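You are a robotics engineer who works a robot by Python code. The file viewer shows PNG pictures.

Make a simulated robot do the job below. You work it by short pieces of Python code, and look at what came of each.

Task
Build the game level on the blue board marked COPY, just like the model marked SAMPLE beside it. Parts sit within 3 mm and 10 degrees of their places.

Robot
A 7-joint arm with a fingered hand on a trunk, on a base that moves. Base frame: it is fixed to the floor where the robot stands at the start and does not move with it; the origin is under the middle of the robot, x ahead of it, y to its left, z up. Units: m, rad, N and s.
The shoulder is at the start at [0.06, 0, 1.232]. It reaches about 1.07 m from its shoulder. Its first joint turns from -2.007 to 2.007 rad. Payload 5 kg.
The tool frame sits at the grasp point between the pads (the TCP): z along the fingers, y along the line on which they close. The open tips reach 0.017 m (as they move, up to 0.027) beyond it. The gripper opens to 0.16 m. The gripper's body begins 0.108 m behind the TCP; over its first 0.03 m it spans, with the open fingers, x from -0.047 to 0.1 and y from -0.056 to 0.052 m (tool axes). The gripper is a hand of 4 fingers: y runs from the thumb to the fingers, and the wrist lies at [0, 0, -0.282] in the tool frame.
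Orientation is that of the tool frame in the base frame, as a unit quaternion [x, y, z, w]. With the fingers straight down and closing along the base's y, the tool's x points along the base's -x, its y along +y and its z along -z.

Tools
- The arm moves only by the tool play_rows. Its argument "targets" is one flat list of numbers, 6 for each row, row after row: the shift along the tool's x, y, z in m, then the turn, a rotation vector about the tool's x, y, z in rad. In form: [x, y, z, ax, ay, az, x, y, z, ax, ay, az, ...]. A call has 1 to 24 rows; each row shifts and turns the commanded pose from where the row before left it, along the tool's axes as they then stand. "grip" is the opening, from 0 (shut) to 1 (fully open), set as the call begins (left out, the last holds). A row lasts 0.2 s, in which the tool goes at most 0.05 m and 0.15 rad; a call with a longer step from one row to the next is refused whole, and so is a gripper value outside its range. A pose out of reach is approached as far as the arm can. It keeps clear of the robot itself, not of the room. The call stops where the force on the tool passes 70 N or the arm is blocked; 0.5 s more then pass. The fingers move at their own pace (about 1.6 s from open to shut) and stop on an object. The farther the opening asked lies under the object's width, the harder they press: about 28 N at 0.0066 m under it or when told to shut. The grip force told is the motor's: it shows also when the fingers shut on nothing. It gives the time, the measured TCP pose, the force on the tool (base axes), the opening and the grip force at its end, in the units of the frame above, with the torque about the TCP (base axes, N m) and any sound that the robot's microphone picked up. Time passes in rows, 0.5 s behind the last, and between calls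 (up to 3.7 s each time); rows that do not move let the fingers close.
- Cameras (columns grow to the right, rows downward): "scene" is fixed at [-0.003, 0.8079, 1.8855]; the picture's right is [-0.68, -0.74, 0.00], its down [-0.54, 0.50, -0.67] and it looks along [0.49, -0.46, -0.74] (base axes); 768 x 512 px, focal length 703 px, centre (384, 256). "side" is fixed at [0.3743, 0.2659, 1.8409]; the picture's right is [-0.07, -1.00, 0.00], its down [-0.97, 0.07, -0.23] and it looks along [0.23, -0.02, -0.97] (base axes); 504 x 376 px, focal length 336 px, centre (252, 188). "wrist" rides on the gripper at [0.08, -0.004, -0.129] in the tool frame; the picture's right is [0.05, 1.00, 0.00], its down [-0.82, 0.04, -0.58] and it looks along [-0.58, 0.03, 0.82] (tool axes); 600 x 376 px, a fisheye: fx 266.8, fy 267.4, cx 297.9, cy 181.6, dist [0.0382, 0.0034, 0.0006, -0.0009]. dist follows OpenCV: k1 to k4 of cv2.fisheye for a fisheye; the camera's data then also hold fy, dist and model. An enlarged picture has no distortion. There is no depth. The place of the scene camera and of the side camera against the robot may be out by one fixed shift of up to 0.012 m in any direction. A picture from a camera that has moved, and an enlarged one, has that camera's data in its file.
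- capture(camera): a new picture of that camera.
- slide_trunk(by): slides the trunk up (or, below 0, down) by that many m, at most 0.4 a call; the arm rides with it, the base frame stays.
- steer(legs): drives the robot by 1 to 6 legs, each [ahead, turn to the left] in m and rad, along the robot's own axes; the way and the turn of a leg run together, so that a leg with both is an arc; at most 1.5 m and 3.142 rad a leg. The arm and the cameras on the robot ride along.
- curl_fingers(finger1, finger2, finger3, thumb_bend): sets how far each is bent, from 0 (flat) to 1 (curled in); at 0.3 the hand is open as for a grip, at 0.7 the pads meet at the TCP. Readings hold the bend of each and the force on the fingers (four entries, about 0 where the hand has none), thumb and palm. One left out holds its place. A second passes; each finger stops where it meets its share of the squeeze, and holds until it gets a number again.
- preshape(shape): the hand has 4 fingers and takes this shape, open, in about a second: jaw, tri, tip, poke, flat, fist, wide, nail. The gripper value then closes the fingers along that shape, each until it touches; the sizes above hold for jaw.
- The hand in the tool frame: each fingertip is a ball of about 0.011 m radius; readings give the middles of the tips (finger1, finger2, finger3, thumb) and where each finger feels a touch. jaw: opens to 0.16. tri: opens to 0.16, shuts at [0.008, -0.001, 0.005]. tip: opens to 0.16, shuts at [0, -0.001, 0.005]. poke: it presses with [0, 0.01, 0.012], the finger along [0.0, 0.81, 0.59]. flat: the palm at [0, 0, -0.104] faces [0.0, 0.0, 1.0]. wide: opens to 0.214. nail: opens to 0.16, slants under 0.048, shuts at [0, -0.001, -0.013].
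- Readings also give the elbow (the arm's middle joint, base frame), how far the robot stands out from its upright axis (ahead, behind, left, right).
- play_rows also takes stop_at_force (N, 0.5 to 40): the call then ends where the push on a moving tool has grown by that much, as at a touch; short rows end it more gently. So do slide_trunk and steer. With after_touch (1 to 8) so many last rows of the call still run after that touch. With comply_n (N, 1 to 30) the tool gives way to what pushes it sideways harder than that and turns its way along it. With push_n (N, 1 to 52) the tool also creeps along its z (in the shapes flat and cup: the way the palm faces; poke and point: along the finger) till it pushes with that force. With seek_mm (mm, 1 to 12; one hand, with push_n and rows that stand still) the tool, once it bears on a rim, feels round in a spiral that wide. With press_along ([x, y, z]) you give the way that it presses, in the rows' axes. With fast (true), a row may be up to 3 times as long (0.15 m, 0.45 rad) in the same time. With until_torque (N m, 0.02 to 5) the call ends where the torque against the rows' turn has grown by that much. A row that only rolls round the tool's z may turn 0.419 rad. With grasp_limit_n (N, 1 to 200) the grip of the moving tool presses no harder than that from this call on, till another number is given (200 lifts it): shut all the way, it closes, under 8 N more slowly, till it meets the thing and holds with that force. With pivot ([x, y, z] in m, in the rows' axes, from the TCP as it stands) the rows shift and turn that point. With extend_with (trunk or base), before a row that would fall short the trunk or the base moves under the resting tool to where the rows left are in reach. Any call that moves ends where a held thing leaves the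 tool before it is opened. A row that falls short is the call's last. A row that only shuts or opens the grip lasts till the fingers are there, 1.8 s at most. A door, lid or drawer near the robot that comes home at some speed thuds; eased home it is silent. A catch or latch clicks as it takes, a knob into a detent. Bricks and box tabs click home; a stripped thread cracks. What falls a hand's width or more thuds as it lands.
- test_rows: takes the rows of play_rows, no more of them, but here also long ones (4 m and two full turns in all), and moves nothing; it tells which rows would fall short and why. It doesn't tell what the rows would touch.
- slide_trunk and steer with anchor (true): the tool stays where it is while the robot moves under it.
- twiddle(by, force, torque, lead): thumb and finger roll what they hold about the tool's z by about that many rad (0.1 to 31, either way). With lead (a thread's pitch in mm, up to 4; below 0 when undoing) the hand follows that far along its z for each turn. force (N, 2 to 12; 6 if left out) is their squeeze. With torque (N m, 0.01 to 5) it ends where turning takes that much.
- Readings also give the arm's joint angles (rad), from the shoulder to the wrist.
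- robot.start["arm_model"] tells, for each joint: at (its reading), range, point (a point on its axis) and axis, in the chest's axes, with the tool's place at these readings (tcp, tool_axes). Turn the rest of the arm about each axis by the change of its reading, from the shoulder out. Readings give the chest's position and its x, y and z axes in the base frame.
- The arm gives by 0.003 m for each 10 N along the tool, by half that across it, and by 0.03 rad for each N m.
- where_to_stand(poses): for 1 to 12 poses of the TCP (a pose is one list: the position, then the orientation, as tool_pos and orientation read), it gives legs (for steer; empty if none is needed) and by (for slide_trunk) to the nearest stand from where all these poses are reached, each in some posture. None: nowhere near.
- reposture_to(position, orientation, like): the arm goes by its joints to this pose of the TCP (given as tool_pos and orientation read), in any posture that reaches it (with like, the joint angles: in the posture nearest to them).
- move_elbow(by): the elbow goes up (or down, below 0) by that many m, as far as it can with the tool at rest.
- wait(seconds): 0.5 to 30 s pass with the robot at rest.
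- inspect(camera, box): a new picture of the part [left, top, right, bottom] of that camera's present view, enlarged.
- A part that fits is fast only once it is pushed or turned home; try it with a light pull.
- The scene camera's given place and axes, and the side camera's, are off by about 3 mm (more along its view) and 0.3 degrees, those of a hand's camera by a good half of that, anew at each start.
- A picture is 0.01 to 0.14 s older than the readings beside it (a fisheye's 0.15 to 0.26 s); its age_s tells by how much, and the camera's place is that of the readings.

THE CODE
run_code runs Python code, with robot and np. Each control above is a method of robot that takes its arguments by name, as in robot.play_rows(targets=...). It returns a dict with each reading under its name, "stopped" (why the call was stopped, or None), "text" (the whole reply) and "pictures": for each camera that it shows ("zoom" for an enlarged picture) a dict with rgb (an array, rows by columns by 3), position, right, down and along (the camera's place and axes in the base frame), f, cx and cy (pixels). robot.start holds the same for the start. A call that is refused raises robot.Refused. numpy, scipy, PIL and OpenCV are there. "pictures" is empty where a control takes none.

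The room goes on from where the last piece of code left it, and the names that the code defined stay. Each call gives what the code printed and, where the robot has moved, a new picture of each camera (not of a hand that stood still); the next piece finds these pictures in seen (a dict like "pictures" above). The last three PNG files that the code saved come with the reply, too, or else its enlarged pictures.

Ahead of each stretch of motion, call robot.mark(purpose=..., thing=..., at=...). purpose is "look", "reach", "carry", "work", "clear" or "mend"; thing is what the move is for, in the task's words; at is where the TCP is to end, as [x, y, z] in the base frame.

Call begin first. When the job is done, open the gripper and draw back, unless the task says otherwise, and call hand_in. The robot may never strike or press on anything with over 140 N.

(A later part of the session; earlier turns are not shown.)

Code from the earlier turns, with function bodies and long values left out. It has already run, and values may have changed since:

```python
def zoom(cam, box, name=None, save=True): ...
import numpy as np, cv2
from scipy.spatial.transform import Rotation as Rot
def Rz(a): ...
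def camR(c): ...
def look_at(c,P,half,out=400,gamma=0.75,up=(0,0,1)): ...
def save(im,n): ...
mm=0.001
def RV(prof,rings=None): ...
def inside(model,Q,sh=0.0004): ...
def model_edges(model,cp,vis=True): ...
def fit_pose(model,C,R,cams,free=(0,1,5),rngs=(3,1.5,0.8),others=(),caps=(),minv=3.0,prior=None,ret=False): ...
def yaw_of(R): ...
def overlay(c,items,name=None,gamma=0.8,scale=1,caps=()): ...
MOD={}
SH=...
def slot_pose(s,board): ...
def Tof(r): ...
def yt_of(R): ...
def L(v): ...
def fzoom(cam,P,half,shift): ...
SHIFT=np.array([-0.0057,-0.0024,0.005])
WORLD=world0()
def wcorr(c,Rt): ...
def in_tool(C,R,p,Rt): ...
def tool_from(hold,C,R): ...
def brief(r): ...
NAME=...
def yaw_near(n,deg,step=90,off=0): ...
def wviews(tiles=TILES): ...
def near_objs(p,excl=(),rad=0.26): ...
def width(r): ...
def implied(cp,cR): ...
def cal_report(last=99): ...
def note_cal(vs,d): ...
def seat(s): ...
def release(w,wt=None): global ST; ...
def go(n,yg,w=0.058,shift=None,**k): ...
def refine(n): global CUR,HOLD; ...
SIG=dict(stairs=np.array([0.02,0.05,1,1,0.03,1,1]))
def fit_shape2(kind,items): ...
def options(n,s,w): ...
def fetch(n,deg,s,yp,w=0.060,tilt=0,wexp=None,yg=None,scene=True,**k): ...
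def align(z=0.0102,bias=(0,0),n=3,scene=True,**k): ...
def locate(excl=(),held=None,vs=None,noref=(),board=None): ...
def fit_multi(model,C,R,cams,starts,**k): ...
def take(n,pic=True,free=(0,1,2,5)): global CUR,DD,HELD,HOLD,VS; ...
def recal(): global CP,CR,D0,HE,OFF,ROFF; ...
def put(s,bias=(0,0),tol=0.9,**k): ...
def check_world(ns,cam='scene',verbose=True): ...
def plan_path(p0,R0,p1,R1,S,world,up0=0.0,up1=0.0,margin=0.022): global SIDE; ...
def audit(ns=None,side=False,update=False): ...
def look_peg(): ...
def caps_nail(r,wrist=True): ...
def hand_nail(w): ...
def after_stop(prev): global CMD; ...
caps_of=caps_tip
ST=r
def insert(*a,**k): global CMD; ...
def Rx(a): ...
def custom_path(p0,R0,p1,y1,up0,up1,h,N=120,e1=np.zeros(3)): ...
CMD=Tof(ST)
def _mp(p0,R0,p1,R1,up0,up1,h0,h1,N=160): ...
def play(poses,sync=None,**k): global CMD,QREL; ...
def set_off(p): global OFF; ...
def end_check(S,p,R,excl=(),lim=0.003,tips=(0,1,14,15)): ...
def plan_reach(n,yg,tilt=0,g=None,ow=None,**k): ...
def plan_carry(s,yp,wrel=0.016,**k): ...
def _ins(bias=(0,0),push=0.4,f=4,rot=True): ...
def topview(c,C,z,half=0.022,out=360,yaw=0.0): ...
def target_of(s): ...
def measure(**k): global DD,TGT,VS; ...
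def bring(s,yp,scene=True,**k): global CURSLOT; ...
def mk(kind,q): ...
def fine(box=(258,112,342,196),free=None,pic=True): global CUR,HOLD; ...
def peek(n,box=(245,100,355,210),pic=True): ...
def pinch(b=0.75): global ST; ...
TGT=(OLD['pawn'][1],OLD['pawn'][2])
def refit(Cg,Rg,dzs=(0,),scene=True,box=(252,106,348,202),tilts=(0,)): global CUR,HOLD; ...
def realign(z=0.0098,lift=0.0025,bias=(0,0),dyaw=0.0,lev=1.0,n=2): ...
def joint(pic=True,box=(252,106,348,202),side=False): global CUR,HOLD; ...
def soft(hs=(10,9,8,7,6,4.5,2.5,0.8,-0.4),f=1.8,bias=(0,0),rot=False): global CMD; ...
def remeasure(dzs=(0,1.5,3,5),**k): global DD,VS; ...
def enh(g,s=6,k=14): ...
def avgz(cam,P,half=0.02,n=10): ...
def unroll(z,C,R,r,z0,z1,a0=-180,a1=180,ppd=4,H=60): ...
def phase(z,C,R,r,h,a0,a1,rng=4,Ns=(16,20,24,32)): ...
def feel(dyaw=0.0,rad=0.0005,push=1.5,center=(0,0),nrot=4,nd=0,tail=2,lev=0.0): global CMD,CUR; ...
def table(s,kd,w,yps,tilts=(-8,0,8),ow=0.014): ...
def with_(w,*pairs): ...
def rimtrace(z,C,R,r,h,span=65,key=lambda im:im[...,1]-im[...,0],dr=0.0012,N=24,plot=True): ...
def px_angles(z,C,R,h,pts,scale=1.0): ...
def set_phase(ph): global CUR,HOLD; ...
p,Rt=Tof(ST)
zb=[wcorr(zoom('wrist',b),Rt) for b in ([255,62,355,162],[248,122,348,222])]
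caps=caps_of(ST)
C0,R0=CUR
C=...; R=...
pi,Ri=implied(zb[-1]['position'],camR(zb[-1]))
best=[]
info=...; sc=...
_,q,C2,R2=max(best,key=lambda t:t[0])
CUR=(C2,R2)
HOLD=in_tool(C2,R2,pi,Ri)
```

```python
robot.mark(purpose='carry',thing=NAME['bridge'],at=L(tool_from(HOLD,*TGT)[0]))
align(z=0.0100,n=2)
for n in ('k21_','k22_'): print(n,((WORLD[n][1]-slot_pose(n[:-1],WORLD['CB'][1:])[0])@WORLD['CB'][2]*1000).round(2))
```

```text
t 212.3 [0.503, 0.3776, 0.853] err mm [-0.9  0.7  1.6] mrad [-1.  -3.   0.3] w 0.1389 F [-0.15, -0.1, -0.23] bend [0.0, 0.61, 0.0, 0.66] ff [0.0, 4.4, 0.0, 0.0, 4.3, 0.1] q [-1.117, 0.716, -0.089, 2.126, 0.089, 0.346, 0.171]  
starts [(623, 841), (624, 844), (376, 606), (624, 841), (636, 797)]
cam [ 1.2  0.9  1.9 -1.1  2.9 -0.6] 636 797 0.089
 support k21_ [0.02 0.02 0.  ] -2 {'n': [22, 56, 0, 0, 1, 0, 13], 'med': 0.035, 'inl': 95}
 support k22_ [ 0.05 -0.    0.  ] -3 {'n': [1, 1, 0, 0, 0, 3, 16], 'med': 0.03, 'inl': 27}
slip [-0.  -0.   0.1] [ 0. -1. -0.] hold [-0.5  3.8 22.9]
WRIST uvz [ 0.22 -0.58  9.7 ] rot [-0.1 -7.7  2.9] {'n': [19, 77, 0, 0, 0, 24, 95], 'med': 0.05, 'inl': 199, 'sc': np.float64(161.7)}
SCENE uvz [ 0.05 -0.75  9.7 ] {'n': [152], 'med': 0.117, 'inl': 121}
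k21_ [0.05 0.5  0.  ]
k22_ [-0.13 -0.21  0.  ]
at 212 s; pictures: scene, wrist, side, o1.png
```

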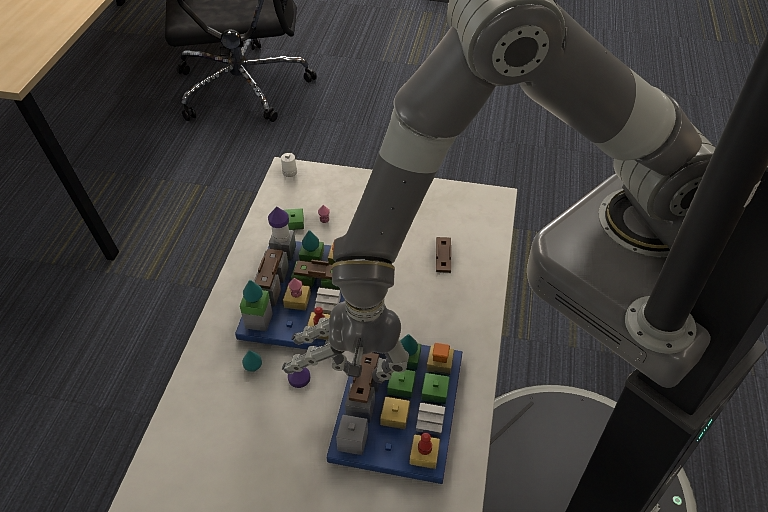

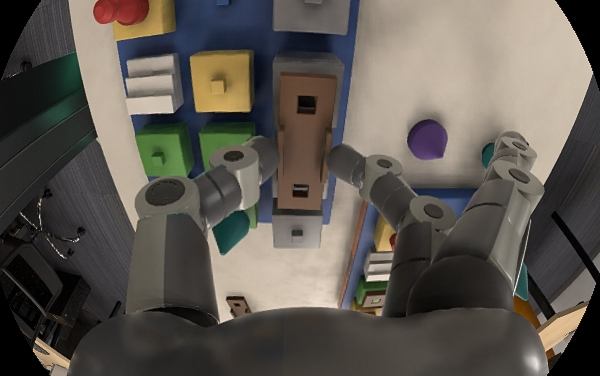

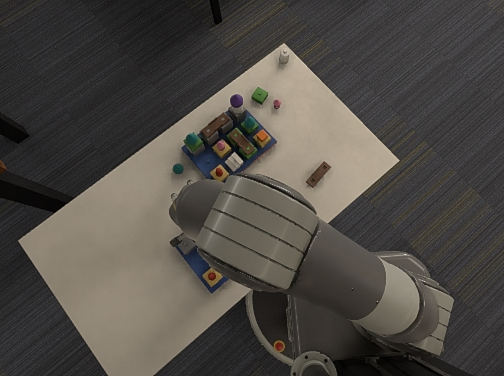

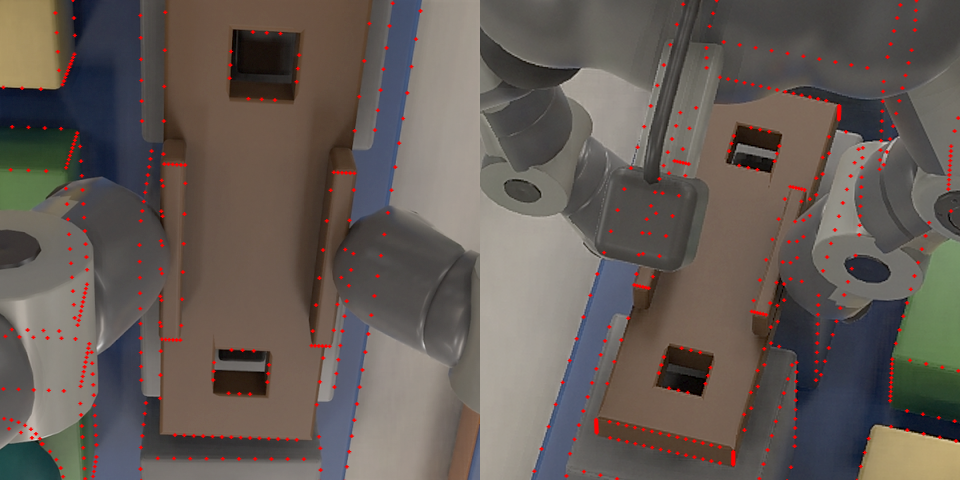

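```python
r=soft(hs=(9.3,8.4,7.6,6.8,5.5,3.5,1.5,0.3,-0.5),f=3,rot=True)
measure()
```

```text
t 214.7 [0.5033, 0.378, 0.8428] err mm [-1.   0.7  1.6] mrad [-0.9 -4.   0.6] w 0.1388 F [0.51, -0.16, 0.04] bend [0.0, 0.61, 0.0, 0.66] ff [0.0, 4.5, 0.0, 0.0, 4.4, 0.0] q [-1.096, 0.74, -0.072, 2.119, 0.099, 0.325, 0.166]  
went down 10.2 of 9.7 [-0.0005, 0.0281, 0.0061] [0.0, -0.0227, 0.005]
starts [(605, 849), (602, 846), (601, 824), (606, 845), (601, 848)]
cam [ 0.9  1.   2.2  2.1  6.  -0.4] 606 845 0.143
 support k21_ [-0.18 -0.25  0.  ] -5 {'n': [22, 53, 0, 0, 3, 0, 22], 'med': 0.068, 'inl': 95}
 support k22_ [-0.02  0.18  0.  ] -8 {'n': [0, 0, 0, 0, 0, 12, 25], 'med': 0.064, 'inl': 37}
slip [-0.1  0.  -0.1] [ 3. -3. -2.] hold [-0.6  3.8 22.8]
WRIST uvz [-0.31  0.03  0.13] rot [-6.1  1.1 -2.3] {'n': [19, 70, 0, 0, 0, 25, 94], 'med': 0.048, 'inl': 178, 'sc': np.float64(150.0)}
SCENE uvz [-0.67 -0.24  0.13] {'n': [152], 'med': 0.134, 'inl': 132}
at 215 s; pictures: scene, wrist, side, o1.png
```

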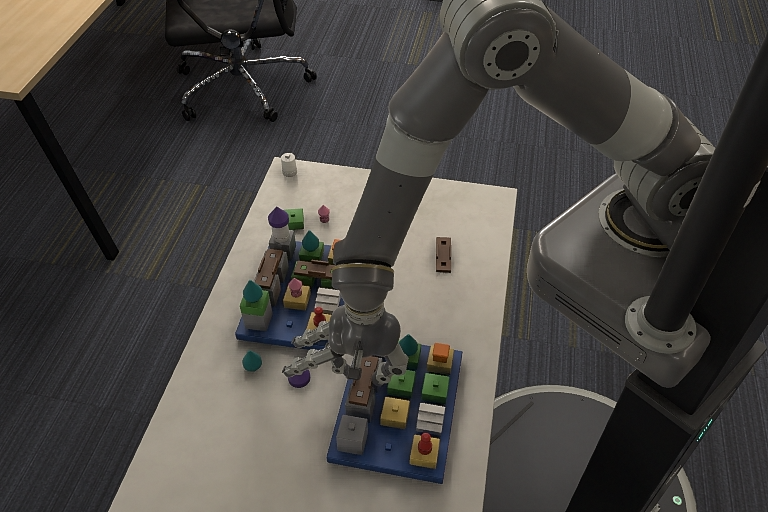

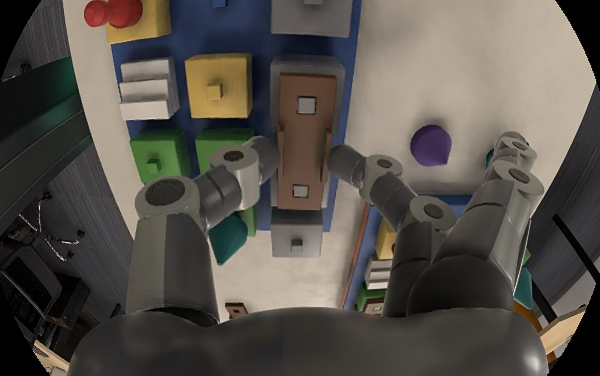

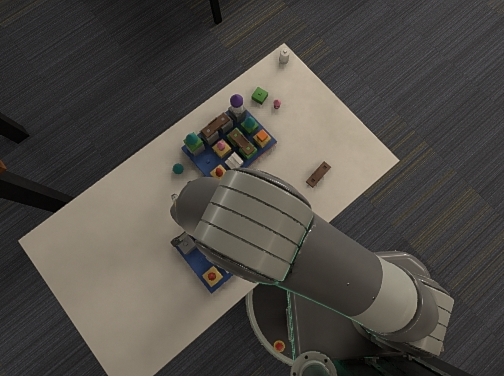

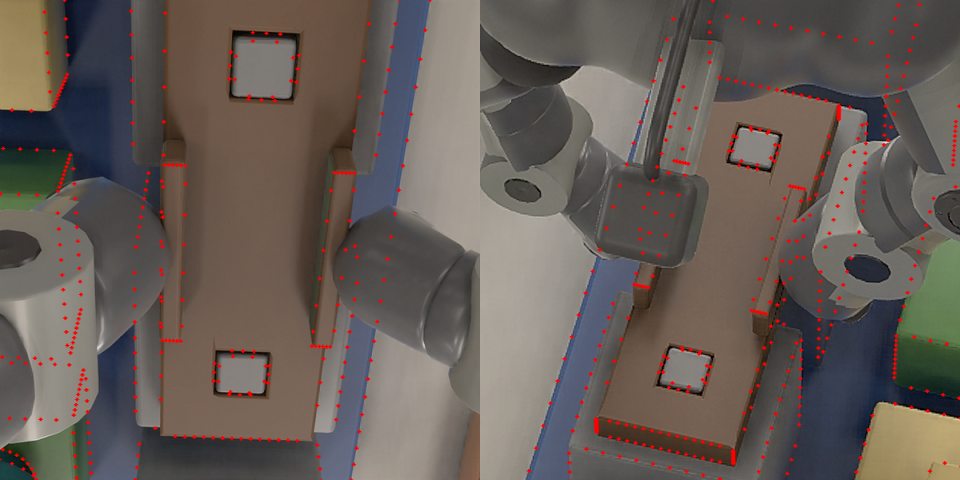

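```python
seat('bb')
poses,pg=go('gem',np.radians(5.5),w=0.046,g=(0.021,0.0185),up0=0.025)
release(0.046)
robot.mark(purpose='reach',thing=NAME['gem'],at=L(pg))
r=play(poses+[poses[-1]],test=False); brief(r); print(r.get('touch'))
q=peek('gem',box=(255,105,345,195))
_=audit(['bb_','k21_','k22_'])
```

```text
reach gem h (0.1, 0.14, 0.05) rows 17 zmax 0.924 end clearance (np.float64(0.011470579545308687), 'G1')
open [-0.0004, 0.0355, 0.006] [-0.0007, -0.0363, 0.0037] [0.0, 0.0, 0.1, 0.0, 0.0, 0.1]
  raw err mm [-0.1  1.8  2.7] mrad [ 1.5 -1.3  7.2]
t 219.7 [0.922, 0.1368, 0.7768] err mm [-0.1  1.1  1.6] mrad [ 0.9 -0.8  4.3] w 0.1522 F [0.5, 0.0, 1.1] bend [0.0, 0.58, 0.0, 0.58] ff [0.0, 0.0, 0.0, 0.0, 0.1, 0.0] q [-0.305, 1.21, -0.162, 1.241, 0.023, 0.824, -0.25]  
None
seen [-2.4  2.4 -2. ] {'n': [98], 'med': 0.119, 'inl': 71, 'sc': np.float64(50.9)} grasp point in tool [ 0.2 -1.9 10.5]
bb_ stored [-0.5  0.1  0. ] seen [-0.7 -0.   0. ] yaw -0.1 {'n': [174], 'med': 0.086, 'inl': 137}
k21_ stored [-0.1  0.2  0. ] seen [-0.   0.1  0. ] yaw -0.0 {'n': [76], 'med': 0.12, 'inl': 60}
k22_ stored [-0.1 -0.   0. ] seen [-0.5 -0.2  0. ] yaw 0.0 {'n': [59], 'med': 0.085, 'inl': 55}
at 220 s; pictures: scene, wrist, side, o1.png
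```

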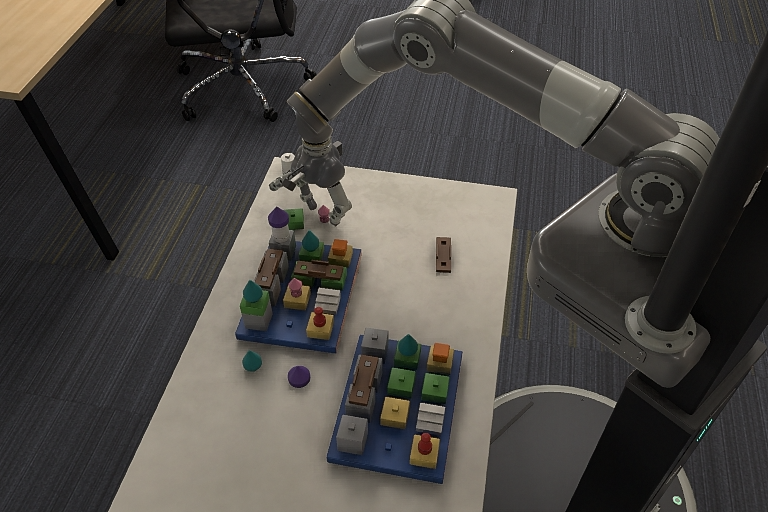

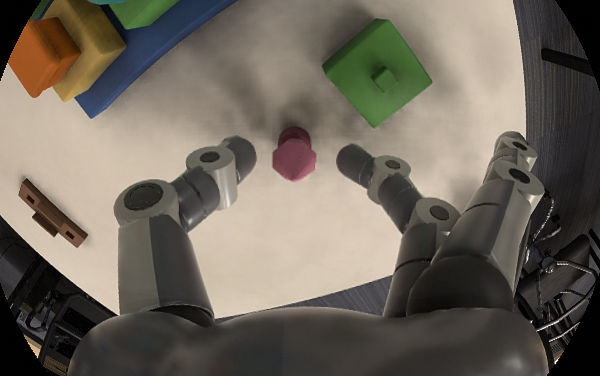

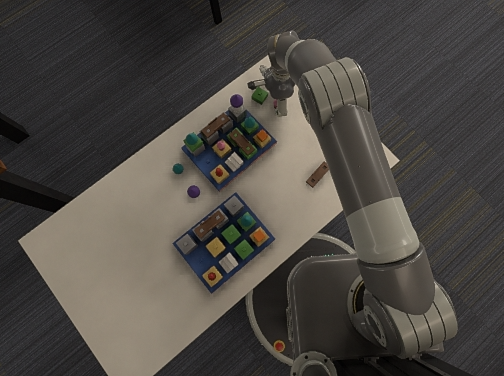

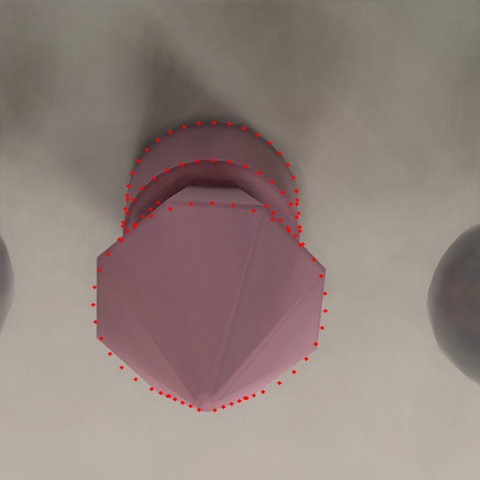

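```python
p1=CMD[0]+CMD[1][:,1]*(-0.001)+[0,0,-0.0038]
robot.mark(purpose='reach',thing=NAME['gem'],at=L(p1))
r=play([(p1,CMD[1])],test=False); brief(r)
r=pinch()
info=take('gem')
print(MOD['gem'])
z=wcorr(zoom('wrist',[265,118,335,188]),Tof(ST)[1]); save(overlay(z,[],gamma=0.55,scale=1.5),'o2.png')
```

```text
t 220.3 [0.9188, 0.136, 0.7739] err mm [-2.3  0.4  2.5] mrad [ 1.  -3.6  4.3] w 0.1522 F [0.4, -0.4, -0.3] bend [0.0, 0.58, 0.0, 0.58] ff [0.0, 0.1, 0.0, 0.1, 0.1, 0.0] q [-0.305, 1.213, -0.161, 1.246, 0.028, 0.81, -0.248]  
t 221.5 [0.9188, 0.136, 0.7738] err mm [-2.3  0.4  2.4] mrad [ 1.  -3.6  4.3] w 0.1351 F [0.03, -0.2, 0.1] bend [0.0, 0.65, 0.0, 0.66] ff [0.1, 2.6, 0.0, 0.0, 2.7, 0.0] q [-0.305, 1.213, -0.161, 1.246, 0.028, 0.812, -0.248]  
[-0.0003, 0.0222, 0.0043] [-0.0012, -0.0189, 0.004] [None, [-0.0002, 0.0143, 0.0012], None, [-0.0007, -0.0094, 0.0003]]
moved [-0.1 -0.6  1.6] [0. 0. 0.] {'n': [74], 'med': 0.173, 'inl': 52, 'sc': np.float64(31.0)} hold [-0.4  1.5 19.8]
[{'t': 'r', 'p': array([[0.011 , 0.    ],
       [0.011 , 0.0109],
       [0.0084, 0.0109],
       [0.0133, 0.0265],
       [0.0008, 0.0459]]), 'rings': [0, 1, 3]}]
at 221 s; pictures: scene, wrist, side, o1.png, o2.png
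```

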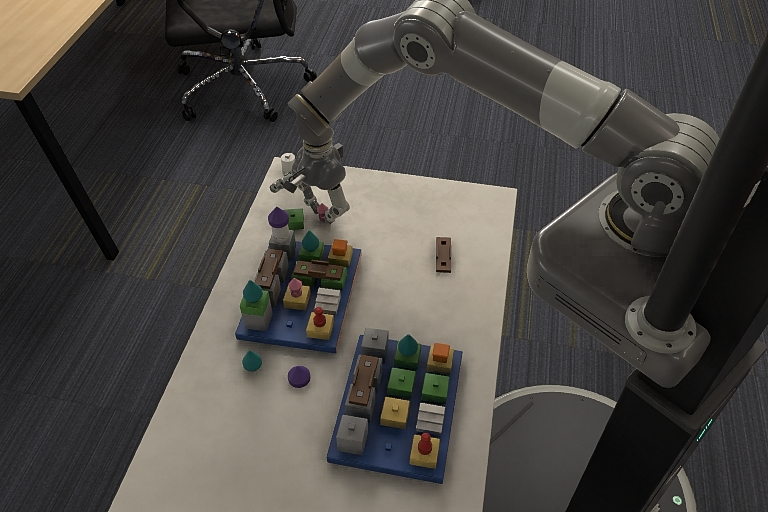

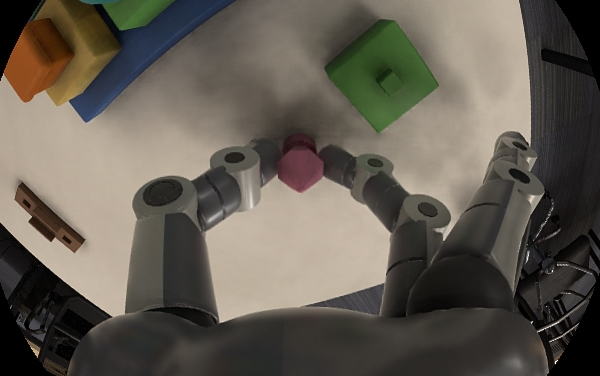

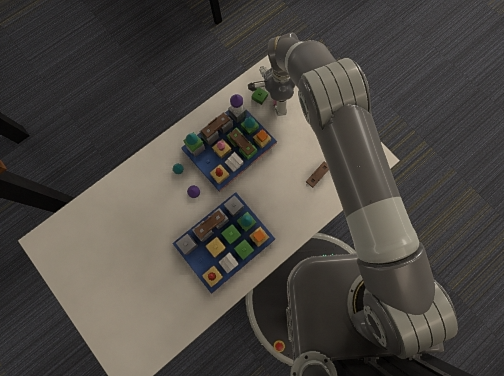

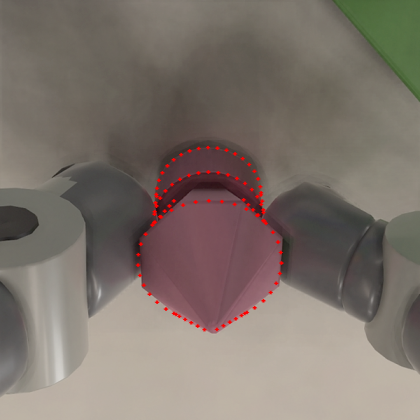

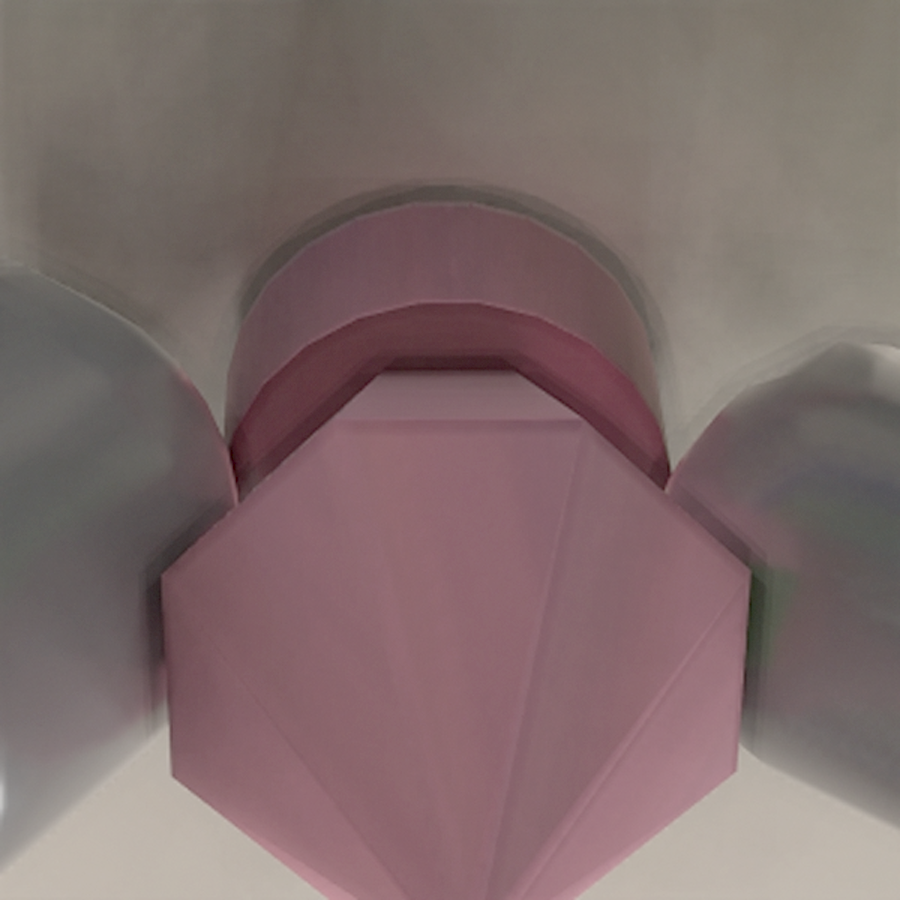

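```python
if '_me0' not in globals(): _me0=model_edges
def model_edges(model,cp,vis=True):
    oc=[m for m in model if m.get('oct') is not None]
    if not oc: return _me0(model,cp,vis=vis)
    P,T=_me0([m for m in model if m.get('oct') is None],cp,vis=False); pr=oc[0]['oct']
    a=np.arange(8)*np.pi/4; V=[np.c_[r*np.cos(a),r*np.sin(a),np.full(8,h)] for r,h in pr]; Ps=[P];Ts=[T]
    def add(A,B,n,lo=0.15,hi=0.85):
        s=np.linspace(lo,hi,n)[:,None]; Ps.append(A+(B-A)*s); Ts.append(np.tile((B-A)/np.linalg.norm(B-A),(n,1)))
    def front(k,i):
        nn=np.cross(V[k][(i+1)%8]-V[k][i%8],V[k+1][i%8]-V[k][i%8]); return nn@(cp-V[k][i%8])>0
    for i in range(8):
        add(V[1][i],V[1][(i+1)%8],5)
        for k in (0,1):
            if front(k,i)!=front(k,i-1): add(V[k][i],V[k+1][i],7,0.15,0.85)
    P=np.vstack(Ps); T=np.vstack(Ts)
    if vis:
        d=cp-P; d/=np.linalg.norm(d,axis=1)[:,None]; Q=P[:,None]+d[:,None]*np.arange(0.001,0.05,0.0007)[None,:,None]
        ap=np.interp(Q[...,2],pr[:,1],pr[:,0],left=-1,right=-1)*np.cos(np.pi/8); b=a+np.pi/8
        rr=(Q[...,0,None]*np.cos(b)+Q[...,1,None]*np.sin(b)).max(-1)
        ok=~((rr<ap-0.00005).any(1)|inside([m for m in model if m.get('oct') is None],Q).any(1)); P,T=P[ok],T[ok]
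    return P,T
def gem_model(q):
    body=RV([(q[2]*0.93,q[1]),(q[3]*0.95,q[4]),(q[6],q[5])],[]); body['oct']=np.array([(q[2],q[1]),(q[3],q[4]),(q[6],q[5])])*mm
    return [RV([(q[0],0),(q[0],q[1])],[0,1]),body]
qg=np.array([11.0,10.94,8.5,13.9,26.5,46,0.9])
p,Rt=Tof(ST); zg=wcorr(zoom('wrist',[262,122,338,198]),Rt); caps=[(a,b-0.002) for a,b in caps_of(ST)]
C0,R0=CUR; print(np.degrees(yaw_of(R0)))
(C,R,info),sc=fit_multi(gem_model(qg),C0,R0,[zg],[np.array([0,0,a*mm])+Rt[:,0]*b*mm for a in (0,-1.5,-3) for b in (0,1,-1)],free=range(6),caps=caps,rngs=(1.5,1,0.6,0.4),minv=1.2)
print(C,np.degrees(yaw_of(R)),(Rot.from_matrix(R@Rz(yaw_of(R)).T).as_rotvec()*1000).round(0),info,sc)
Cs,Rs=WORLD['S_gem'][1:]; zs=[fzoom(c_,Cs+[0,0,0.02],0.05,SHIFT) for c_ in ('scene','side')]
Cs2,Rs2,info=fit_pose(gem_model(qg),Cs,Rs,zs,free=(0,1,5),rngs=(1.2,0.8),minv=1.5); print((Cs2-Cs)*1000,np.degrees(yaw_of(Rs2)),info)
save(np.hstack([overlay(zg,[(gem_model(qg),C,R)],gamma=0.55,scale=1)]+[overlay(look_at(k_,Cs+[0,0,0.02],0.03,600,1.0),[(gem_model(qg),Cs2,Rs2)],gamma=0.7) for k_ in zs]),'o1.png')
```

```text
28.0
[0.9217 0.1349 0.7535] 31.832266413765147 [-21.  13.   0.] {'n': [85], 'med': 0.09, 'inl': 81, 'sc': np.float64(56.0)} [np.float64(54.5), np.float64(55.3), np.float64(54.3), np.float64(55.3), np.float64(54.6), np.float64(54.5), np.float64(56.0), np.float64(40.1), np.float64(54.6)]
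[0.1912 0.374  0.    ] -50.46329906012442 {'n': [106, 93], 'med': 0.13, 'inl': 164}
at 221 s; pictures: o1.png
```

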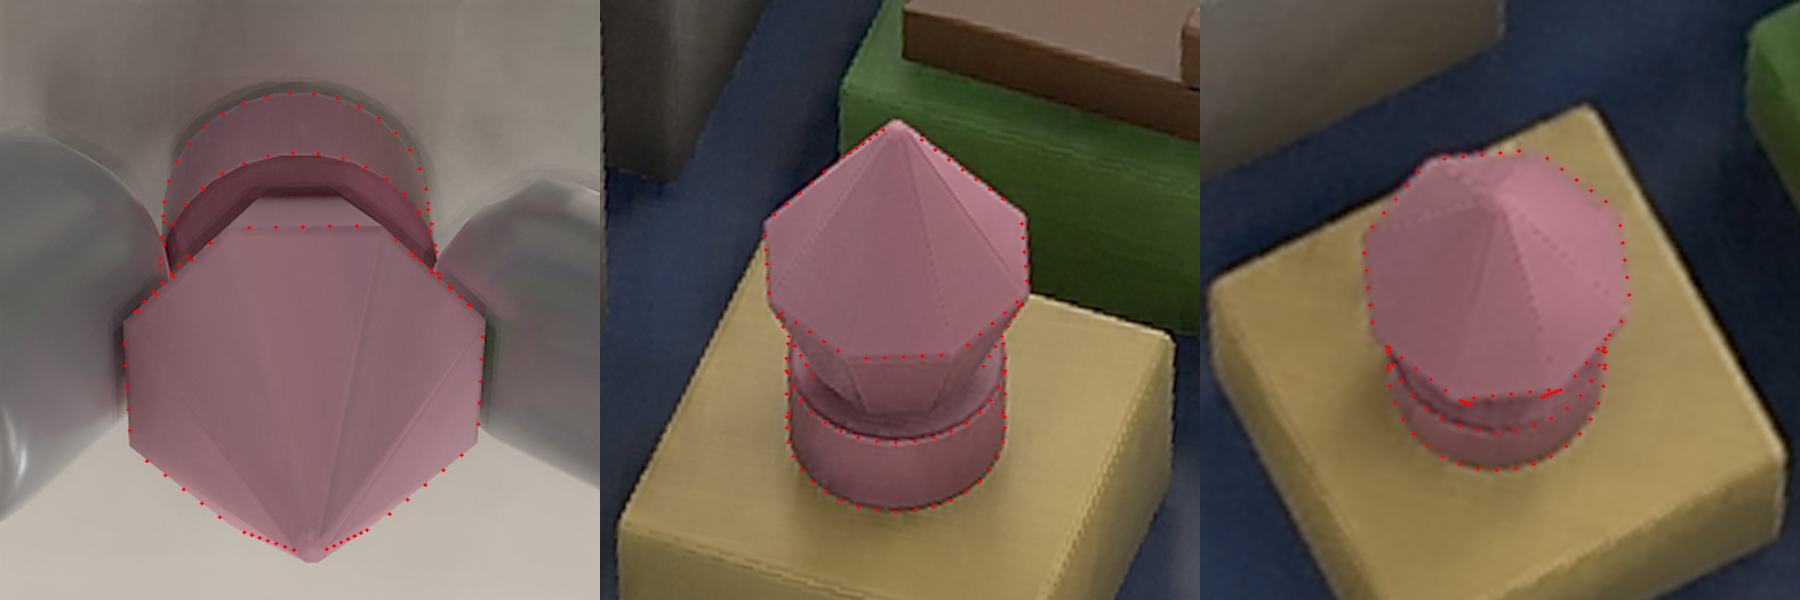

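```python
if '_mk3' not in globals(): _mk3=mk
def mk(kind,q): return gem_model(q) if kind=='gem' else _mk3(kind,q)
SH['gem']=list(qg); SIG['gem']=np.array([0.3,0.3,0.7,0.5,0.7,1.0,0.4])
for it_ in range(4):
    q,it=fit_shape2('gem',[[C,R,[zg],caps],[Cs2,Rs2,zs,[]]]); SH['gem']=list(q); m=mk('gem',q)
    (C,R,info),sc=fit_multi(m,it[0][0],it[0][1],[zg],[np.zeros(3)],free=range(6),caps=caps,rngs=(0.8,0.5,0.3),minv=1.2)
    Cs2,Rs2,i2=fit_pose(m,it[1][0],Rs2,zs,free=(0,1,5),rngs=(1.0,0.7),minv=1.5)
    print(C,round(np.degrees(yaw_of(R)),1),(Rot.from_matrix(R@Rz(yaw_of(R)).T).as_rotvec()*1000).round(0),info,round(np.degrees(yaw_of(Rs2)),1),i2)
MOD['gem']=m; pi,Ri=implied(zg['position'],camR(zg)); HOLD=in_tool(C,R,pi,Ri); CUR=(C,R); print(HOLD[0])
save(np.hstack([overlay(zg,[(m,C,R)],gamma=0.55,scale=1)]+[overlay(look_at(k_,Cs+[0,0,0.02],0.03,600,1.0),[(m,Cs2,Rs2)],gamma=0.7) for k_ in zs[:1]]),'o1.png')
print(np.degrees(yaw_of(WORLD['S_y11'][2])),np.degrees(yaw_of(WORLD['y11_'][2])))
```

```text
gem [11.   10.94  8.5  13.9  26.5  46.    0.9 ] -> [11.03 11.42  8.08 13.93 26.47 46.62  1.04] 0.4103967533370591
[0.9216 0.1349 0.7533] 31.2 [-19.  13.   0.] {'n': [91], 'med': 0.026, 'inl': 91, 'sc': np.float64(85.8)} -51.4 {'n': [105, 91], 'med': 0.097, 'inl': 176}
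gem [11.03 11.42  8.08 13.93 26.47 46.62  1.04] -> [11.02 11.44  8.08 13.95 26.51 46.65  1.05] 0.3455111191623139
[0.9217 0.1349 0.7532] 31.2 [-18.  13.   0.] {'n': [93], 'med': 0.028, 'inl': 92, 'sc': np.float64(86.2)} -51.6 {'n': [105, 92], 'med': 0.093, 'inl': 176}
gem [11.02 11.44  8.08 13.95 26.51 46.65  1.05] -> [11.02 11.42  8.08 13.96 26.5  46.64  1.05] 0.329278833873871
[0.9217 0.1348 0.753 ] 31.2 [-17.  14.   0.] {'n': [93], 'med': 0.027, 'inl': 92, 'sc': np.float64(86.5)} -51.7 {'n': [105, 92], 'med': 0.095, 'inl': 175}
gem [11.02 11.42  8.08 13.96 26.5  46.64  1.05] -> [11.   11.39  8.06 13.98 26.54 46.66  1.05] 0.3099534643849228
[0.9217 0.1348 0.7529] 31.3 [-16.  14.   0.] {'n': [93], 'med': 0.023, 'inl': 93, 'sc': np.float64(86.4)} -51.8 {'n': [106, 92], 'med': 0.087, 'inl': 176}
[-0.0003  0.0013  0.0195]
-52.31303047641404 35.94942208104739
at 221 s; pictures: o1.png
```

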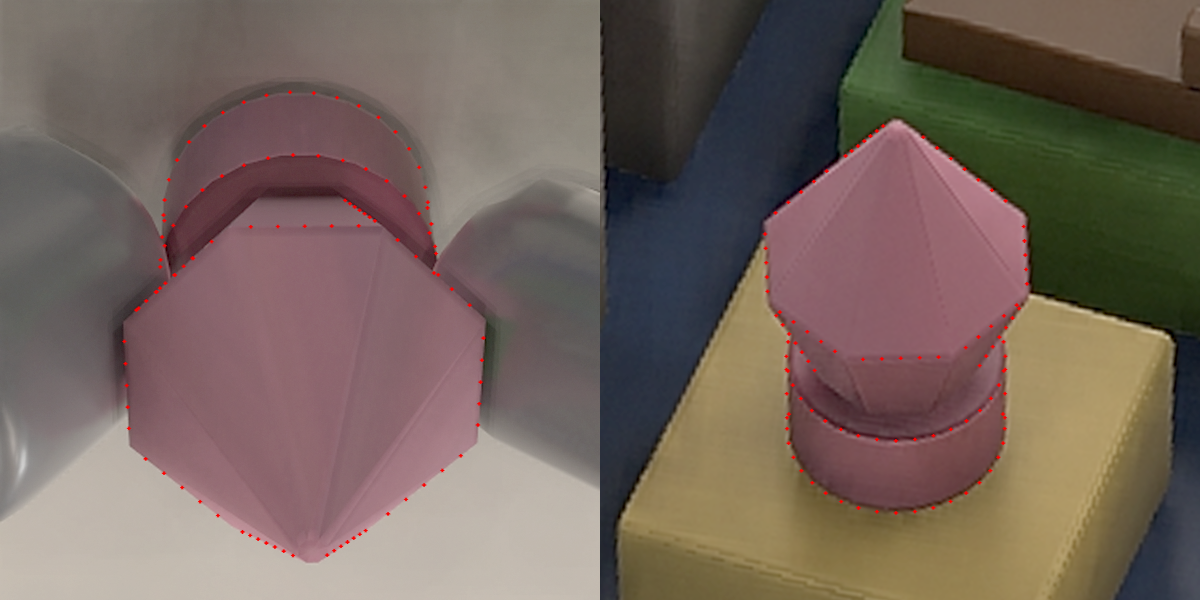

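```python
WORLD['S_gem']=(m,Cs2,Rs2)
table('gem','gem',WORLD,[100.5,145.5],(0,),ow=0.025)
bring('gem',100.5,up0=0.015)
joint()
print(np.degrees(yt_of(Tof(ST)[1])[0]),np.degrees(yaw_of(CUR[1])))
```

```text
100.5 ['  2.6 k20_   0.425'] q 34
 145.5 [' 10.1 pawn_  0.425'] q 79
carry gem yaw 100.4 h (0.1, 0.14, 0.1) rows 18 zmax 0.902 seat clearance (np.float64(0.00042543233206873525), 'k20_', np.int64(40))
Traceback (most recent call last):
  File "code132", line 3, in <module>
    bring('gem',100.5,up0=0.015)
    ~~~~~^^^^^^^^^^^^^^^^^^^^^^^
  File "code83", line 32, in bring
    poses,pe=plan_carry(s,yp,target=target_of(s) if s in SUP else None,**k)
             ~~~~~~~~~~^^^^^^^^^^^^^^^^^^^^^^^^^^^^^^^^^^^^^^^^^^^^^^^^^^^^
  File "code80", line 35, in plan_carry
    set_off(0); out=_pc(s,yp,**k); print('  end',end_check(hand_spheres(max(width(ST),0)+0.004+wrel)[0],*tool_from(HOLD,*TGT))); return out
                                                 ~~~~~~~~~^^^^^^^^^^^^^^^^^^^^^^^^^^^^^^^^^^^^^^^^^^^^^^^^^^^^^^^^^^^^^^^^^^^^
  File "code80", line 28, in end_check
    if c[0]<lim: raise RuntimeError('end pose too close: %s'%(c,))
                 ^^^^^^^^^^^^^^^^^^^^^^^^^^^^^^^^^^^^^^^^^^^^^^^^^
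RuntimeError: end pose too close: (np.float64(0.00042543233206873525), 'k20_', np.int64(40))
at 221 s; pictures: scene, wrist, side
```

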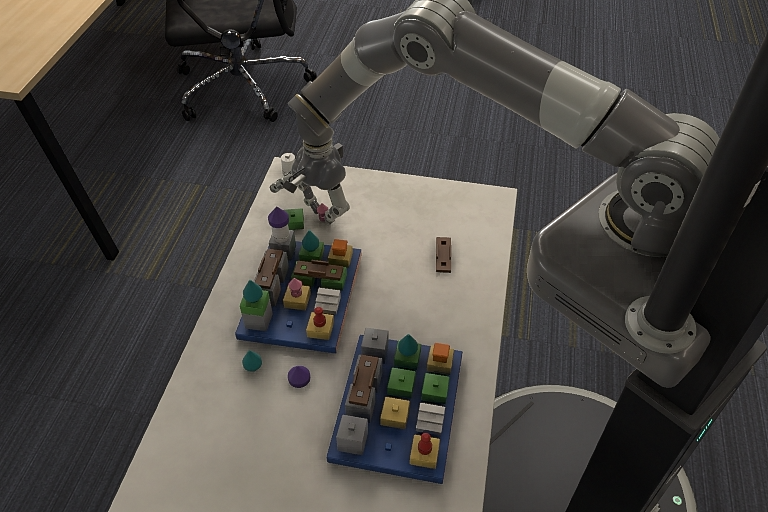

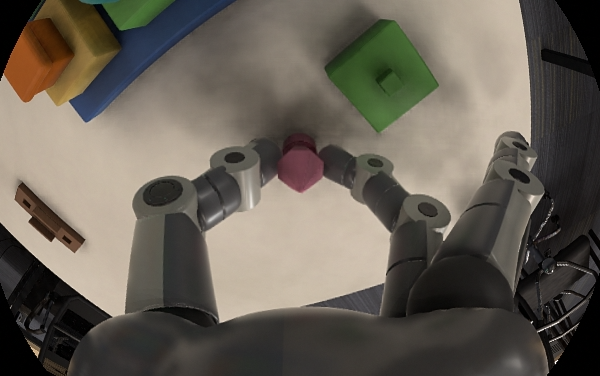

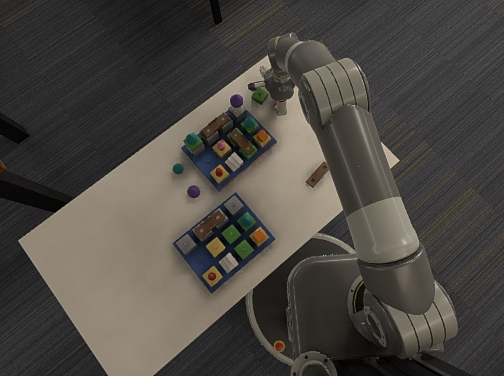

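```python
bring('gem',145.5,up0=0.015)
joint()
print(np.degrees(yt_of(Tof(ST)[1])[0]),np.degrees(yaw_of(CUR[1])))
```

```text
carry gem yaw 145.4 h (0.19, 0.14, -0.05) rows 24 zmax 0.931 seat clearance (np.float64(0.003010125279498614), 'y11_', np.int64(0))
  end (np.float64(0.008216644955109074), 'pawn_', np.int64(30))
  raw err mm [-0.1  1.6 -0.1] mrad [-1.9 -1.2 -7.4]
t 227.4 [0.4401, 0.3701, 0.8273] err mm [-0.1  0.9 -0.1] mrad [-1.1 -0.7 -4.5] w 0.1334 F [-0.28, 0.01, 0.22] bend [0.0, 0.64, 0.0, 0.68] ff [0.0, 4.1, 0.0, 0.0, 4.1, 0.1] q [-0.972, 0.761, 0.185, 2.197, -0.572, 0.267, -0.998]  
starts [(816, 1260), (805, 1262), (857, 1200), (805, 1261), (837, 1215)]
cam [-0.   0.8  0.7 -1.1 -1.4 -1.5] 857 1200 0.153
 support y11_ [ 0.16 -0.03  0.  ] 3 {'n': [60], 'med': 0.028, 'inl': 52}
slip [-0.1  2.3  0.7] [ 1. -2. -0.] hold [-0.4  3.6 20.1]
WRIST uvz [-3.61 -0.38 11.56] rot [ 5.3 -6.1 -6.5] {'n': [86], 'med': 0.035, 'inl': 84, 'sc': np.float64(74.3)}
SCENE uvz [-3.61 -0.38 11.56] {'n': [], 'med': 0.0, 'inl': 6}
yaw  145 [0.439 0.37  0.828] vs cmd [-0.8  0.9  0.9] [-2.4 -5.1 -3.5] vs meas [-0.7 -0.1  1. ] [-1.3 -4.3  1. ]
  scene [ 0.19 -0.24  0.15] 14 17
JOINT uvz [-3.61 -0.35 11.42] rot [ 3.7 -7.4 -6.5] {'n': [89], 'med': 0.024, 'inl': 85, 'sc': np.float64(77.3)} [np.float64(77.3), np.float64(77.2), np.float64(77.1), np.float64(77.1), np.float64(77.3)] hold [-0.4  3.6 20.3]
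145.01869817055072 170.61433016113858
at 227 s; pictures: scene, wrist, side, o1.png
```

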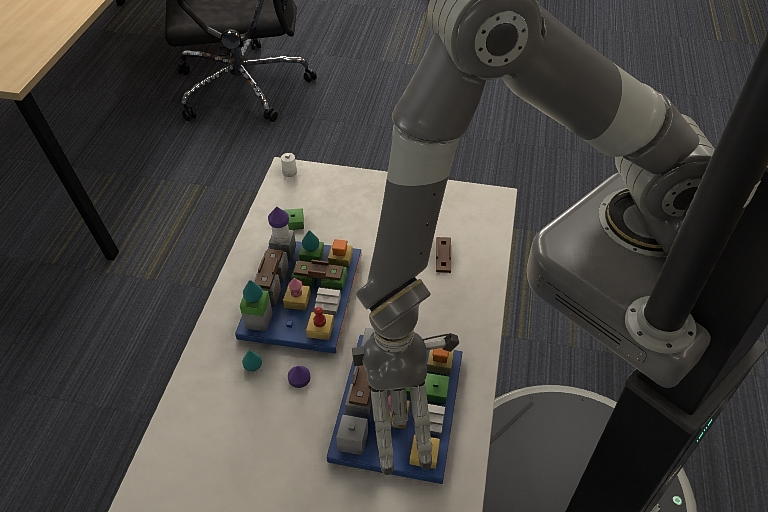

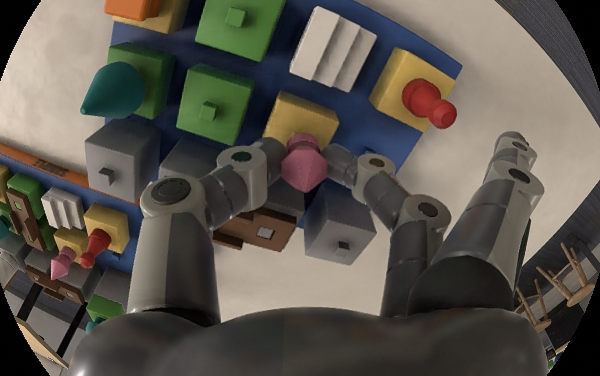

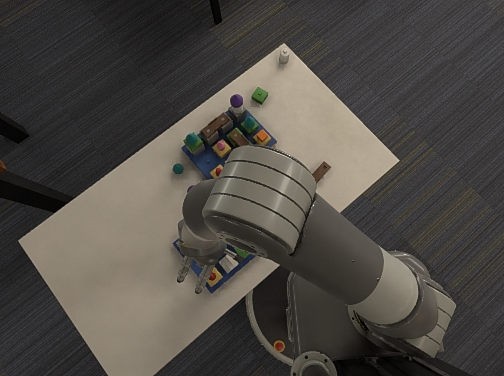

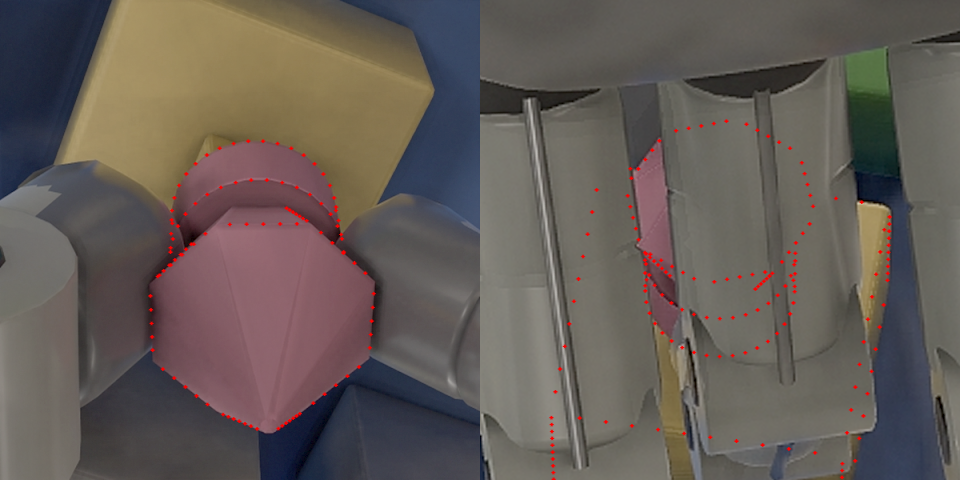

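```python
robot.mark(purpose='carry',thing=NAME['gem'],at=L(tool_from(HOLD,*TGT)[0]))
align(z=0.0100,n=2,scene=False)
C,R=fine(); CUR=(C,R)
```

```text
t 228.5 [0.4433, 0.3671, 0.8264] err mm [0.6 0.7 0.5] mrad [ 2.3 -4.3 -2.1] w 0.1334 F [0.24, 0.08, 0.0] bend [0.0, 0.64, 0.0, 0.68] ff [0.1, 3.9, 0.0, 0.0, 4.1, 0.0] q [-0.949, 0.764, 0.192, 2.203, -0.576, 0.258, -1.014]  
starts [(807, 1247), (811, 1245), (818, 1207), (818, 1245), (827, 1216)]
cam [ 0.6  0.7  1.3 -2.3  2.3 -0. ] 827 1216 0.184
 support y11_ [0.06 0.01 0.  ] -3 {'n': [59], 'med': 0.032, 'inl': 59}
slip [-0.   0.  -0.1] [-1. -2. -0.] hold [-0.5  3.6 20.2]
WRIST uvz [0.25 0.6  9.96] rot [1.1 3.  2.3] {'n': [83], 'med': 0.035, 'inl': 82, 'sc': np.float64(72.0)}
FINE uvz [0.24 0.54 9.94] rot [-0.7  2.9  2.3] {'n': [86], 'med': 0.028, 'inl': 85, 'sc': np.float64(77.8)} hold [-0.4  3.7 20.2]
at 229 s; pictures: scene, wrist, side, o1.png
```

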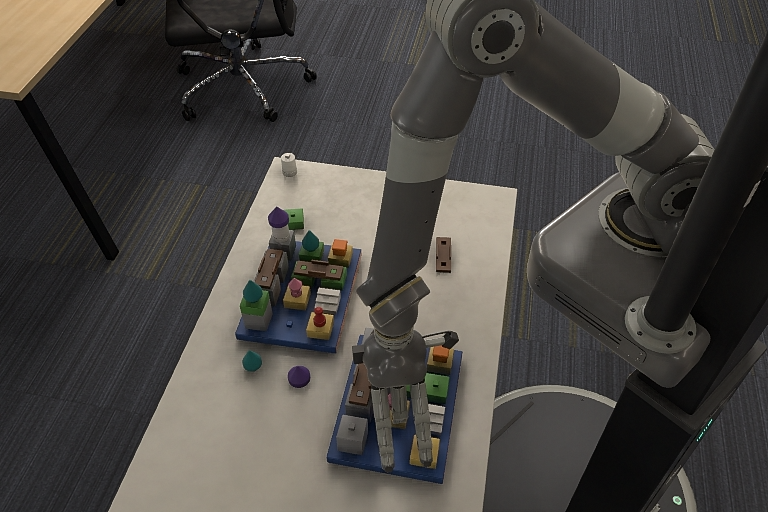

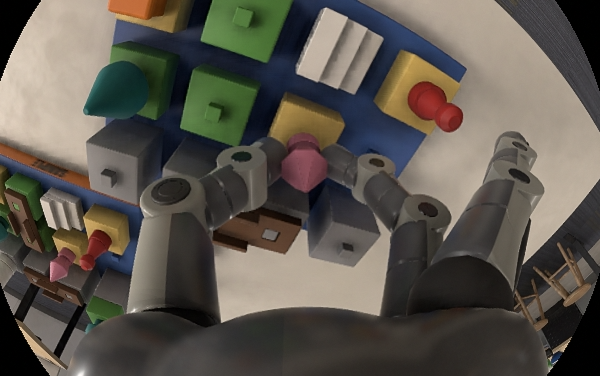

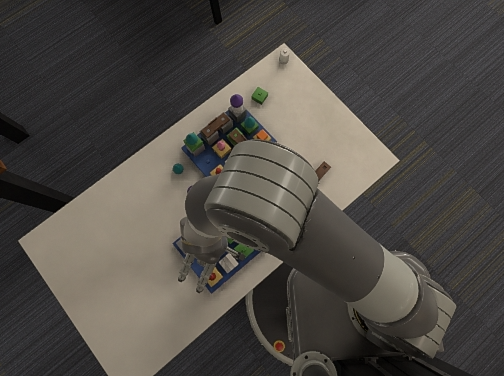

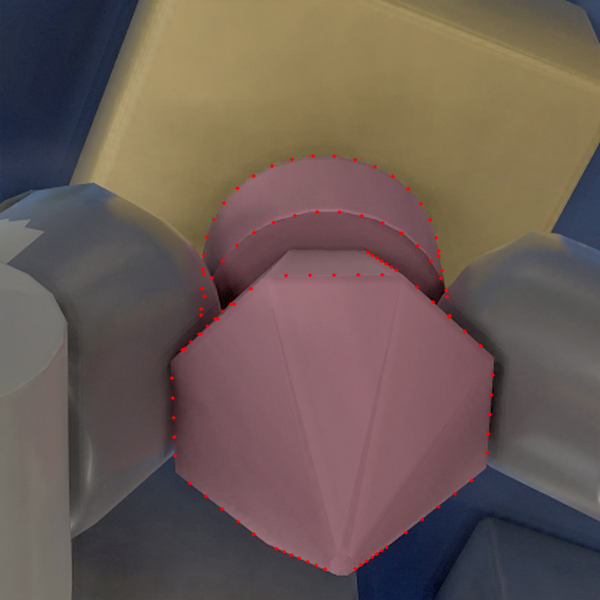

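```python
r=soft(hs=(9.3,8.5,7.8,7.1,6.3,5.2,3.6,2,0.6,-0.3),f=1.5)
measure(scene=False); C,R=fine(); CUR=(C,R)
```

```text
STOPPED stopped in row 6: the force on the tool changed by as much as was asked; the commanded pose now lies on the row's line, as far along as the tool got
t 230.3 [0.4416, 0.3683, 0.8233] err mm [-0.5  2.   0.5] mrad [ 2.3 -4.3 -2.1] w 0.133 F [-0.7, -0.5, 1.3] bend [0.0, 0.64, 0.0, 0.68] ff [0.0, 3.8, 0.0, 0.0, 4.0, 0.0] q [-0.958, 0.771, 0.187, 2.201, -0.576, 0.25, -1.007] stopped in row 6: the force on the tool changed by as much as was asked; the commanded pose now lies on the row's line, as far along as the tool got 
went down 3.1 of 9.9 [-0.0007, 0.0231, 0.005] [-0.0001, -0.0169, 0.0036]
starts [(804, 1237), (794, 1237), (817, 1217), (802, 1241), (792, 1240)]
cam [-1.5  1.6  0.6 -5.2 -1.4 -5.7] 817 1217 0.198
 support y11_ [0.04 0.19 0.  ] 3 {'n': [57], 'med': 0.054, 'inl': 50}
slip [-0.3  0.1 -1. ] [  9. -13.  -0.] hold [-0.7  3.8 19.2]
WRIST uvz [-0.91 -0.09  7.8 ] rot [17.1 -4.  -0.2] {'n': [84], 'med': 0.049, 'inl': 84, 'sc': np.float64(72.3)}
FINE uvz [-0.89 -0.17  7.85] rot [15.5 -4.3 -0.2] {'n': [88], 'med': 0.041, 'inl': 88, 'sc': np.float64(76.7)} hold [-0.6  3.8 19.1]
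at 230 s; pictures: scene, wrist, side, o1.png
```

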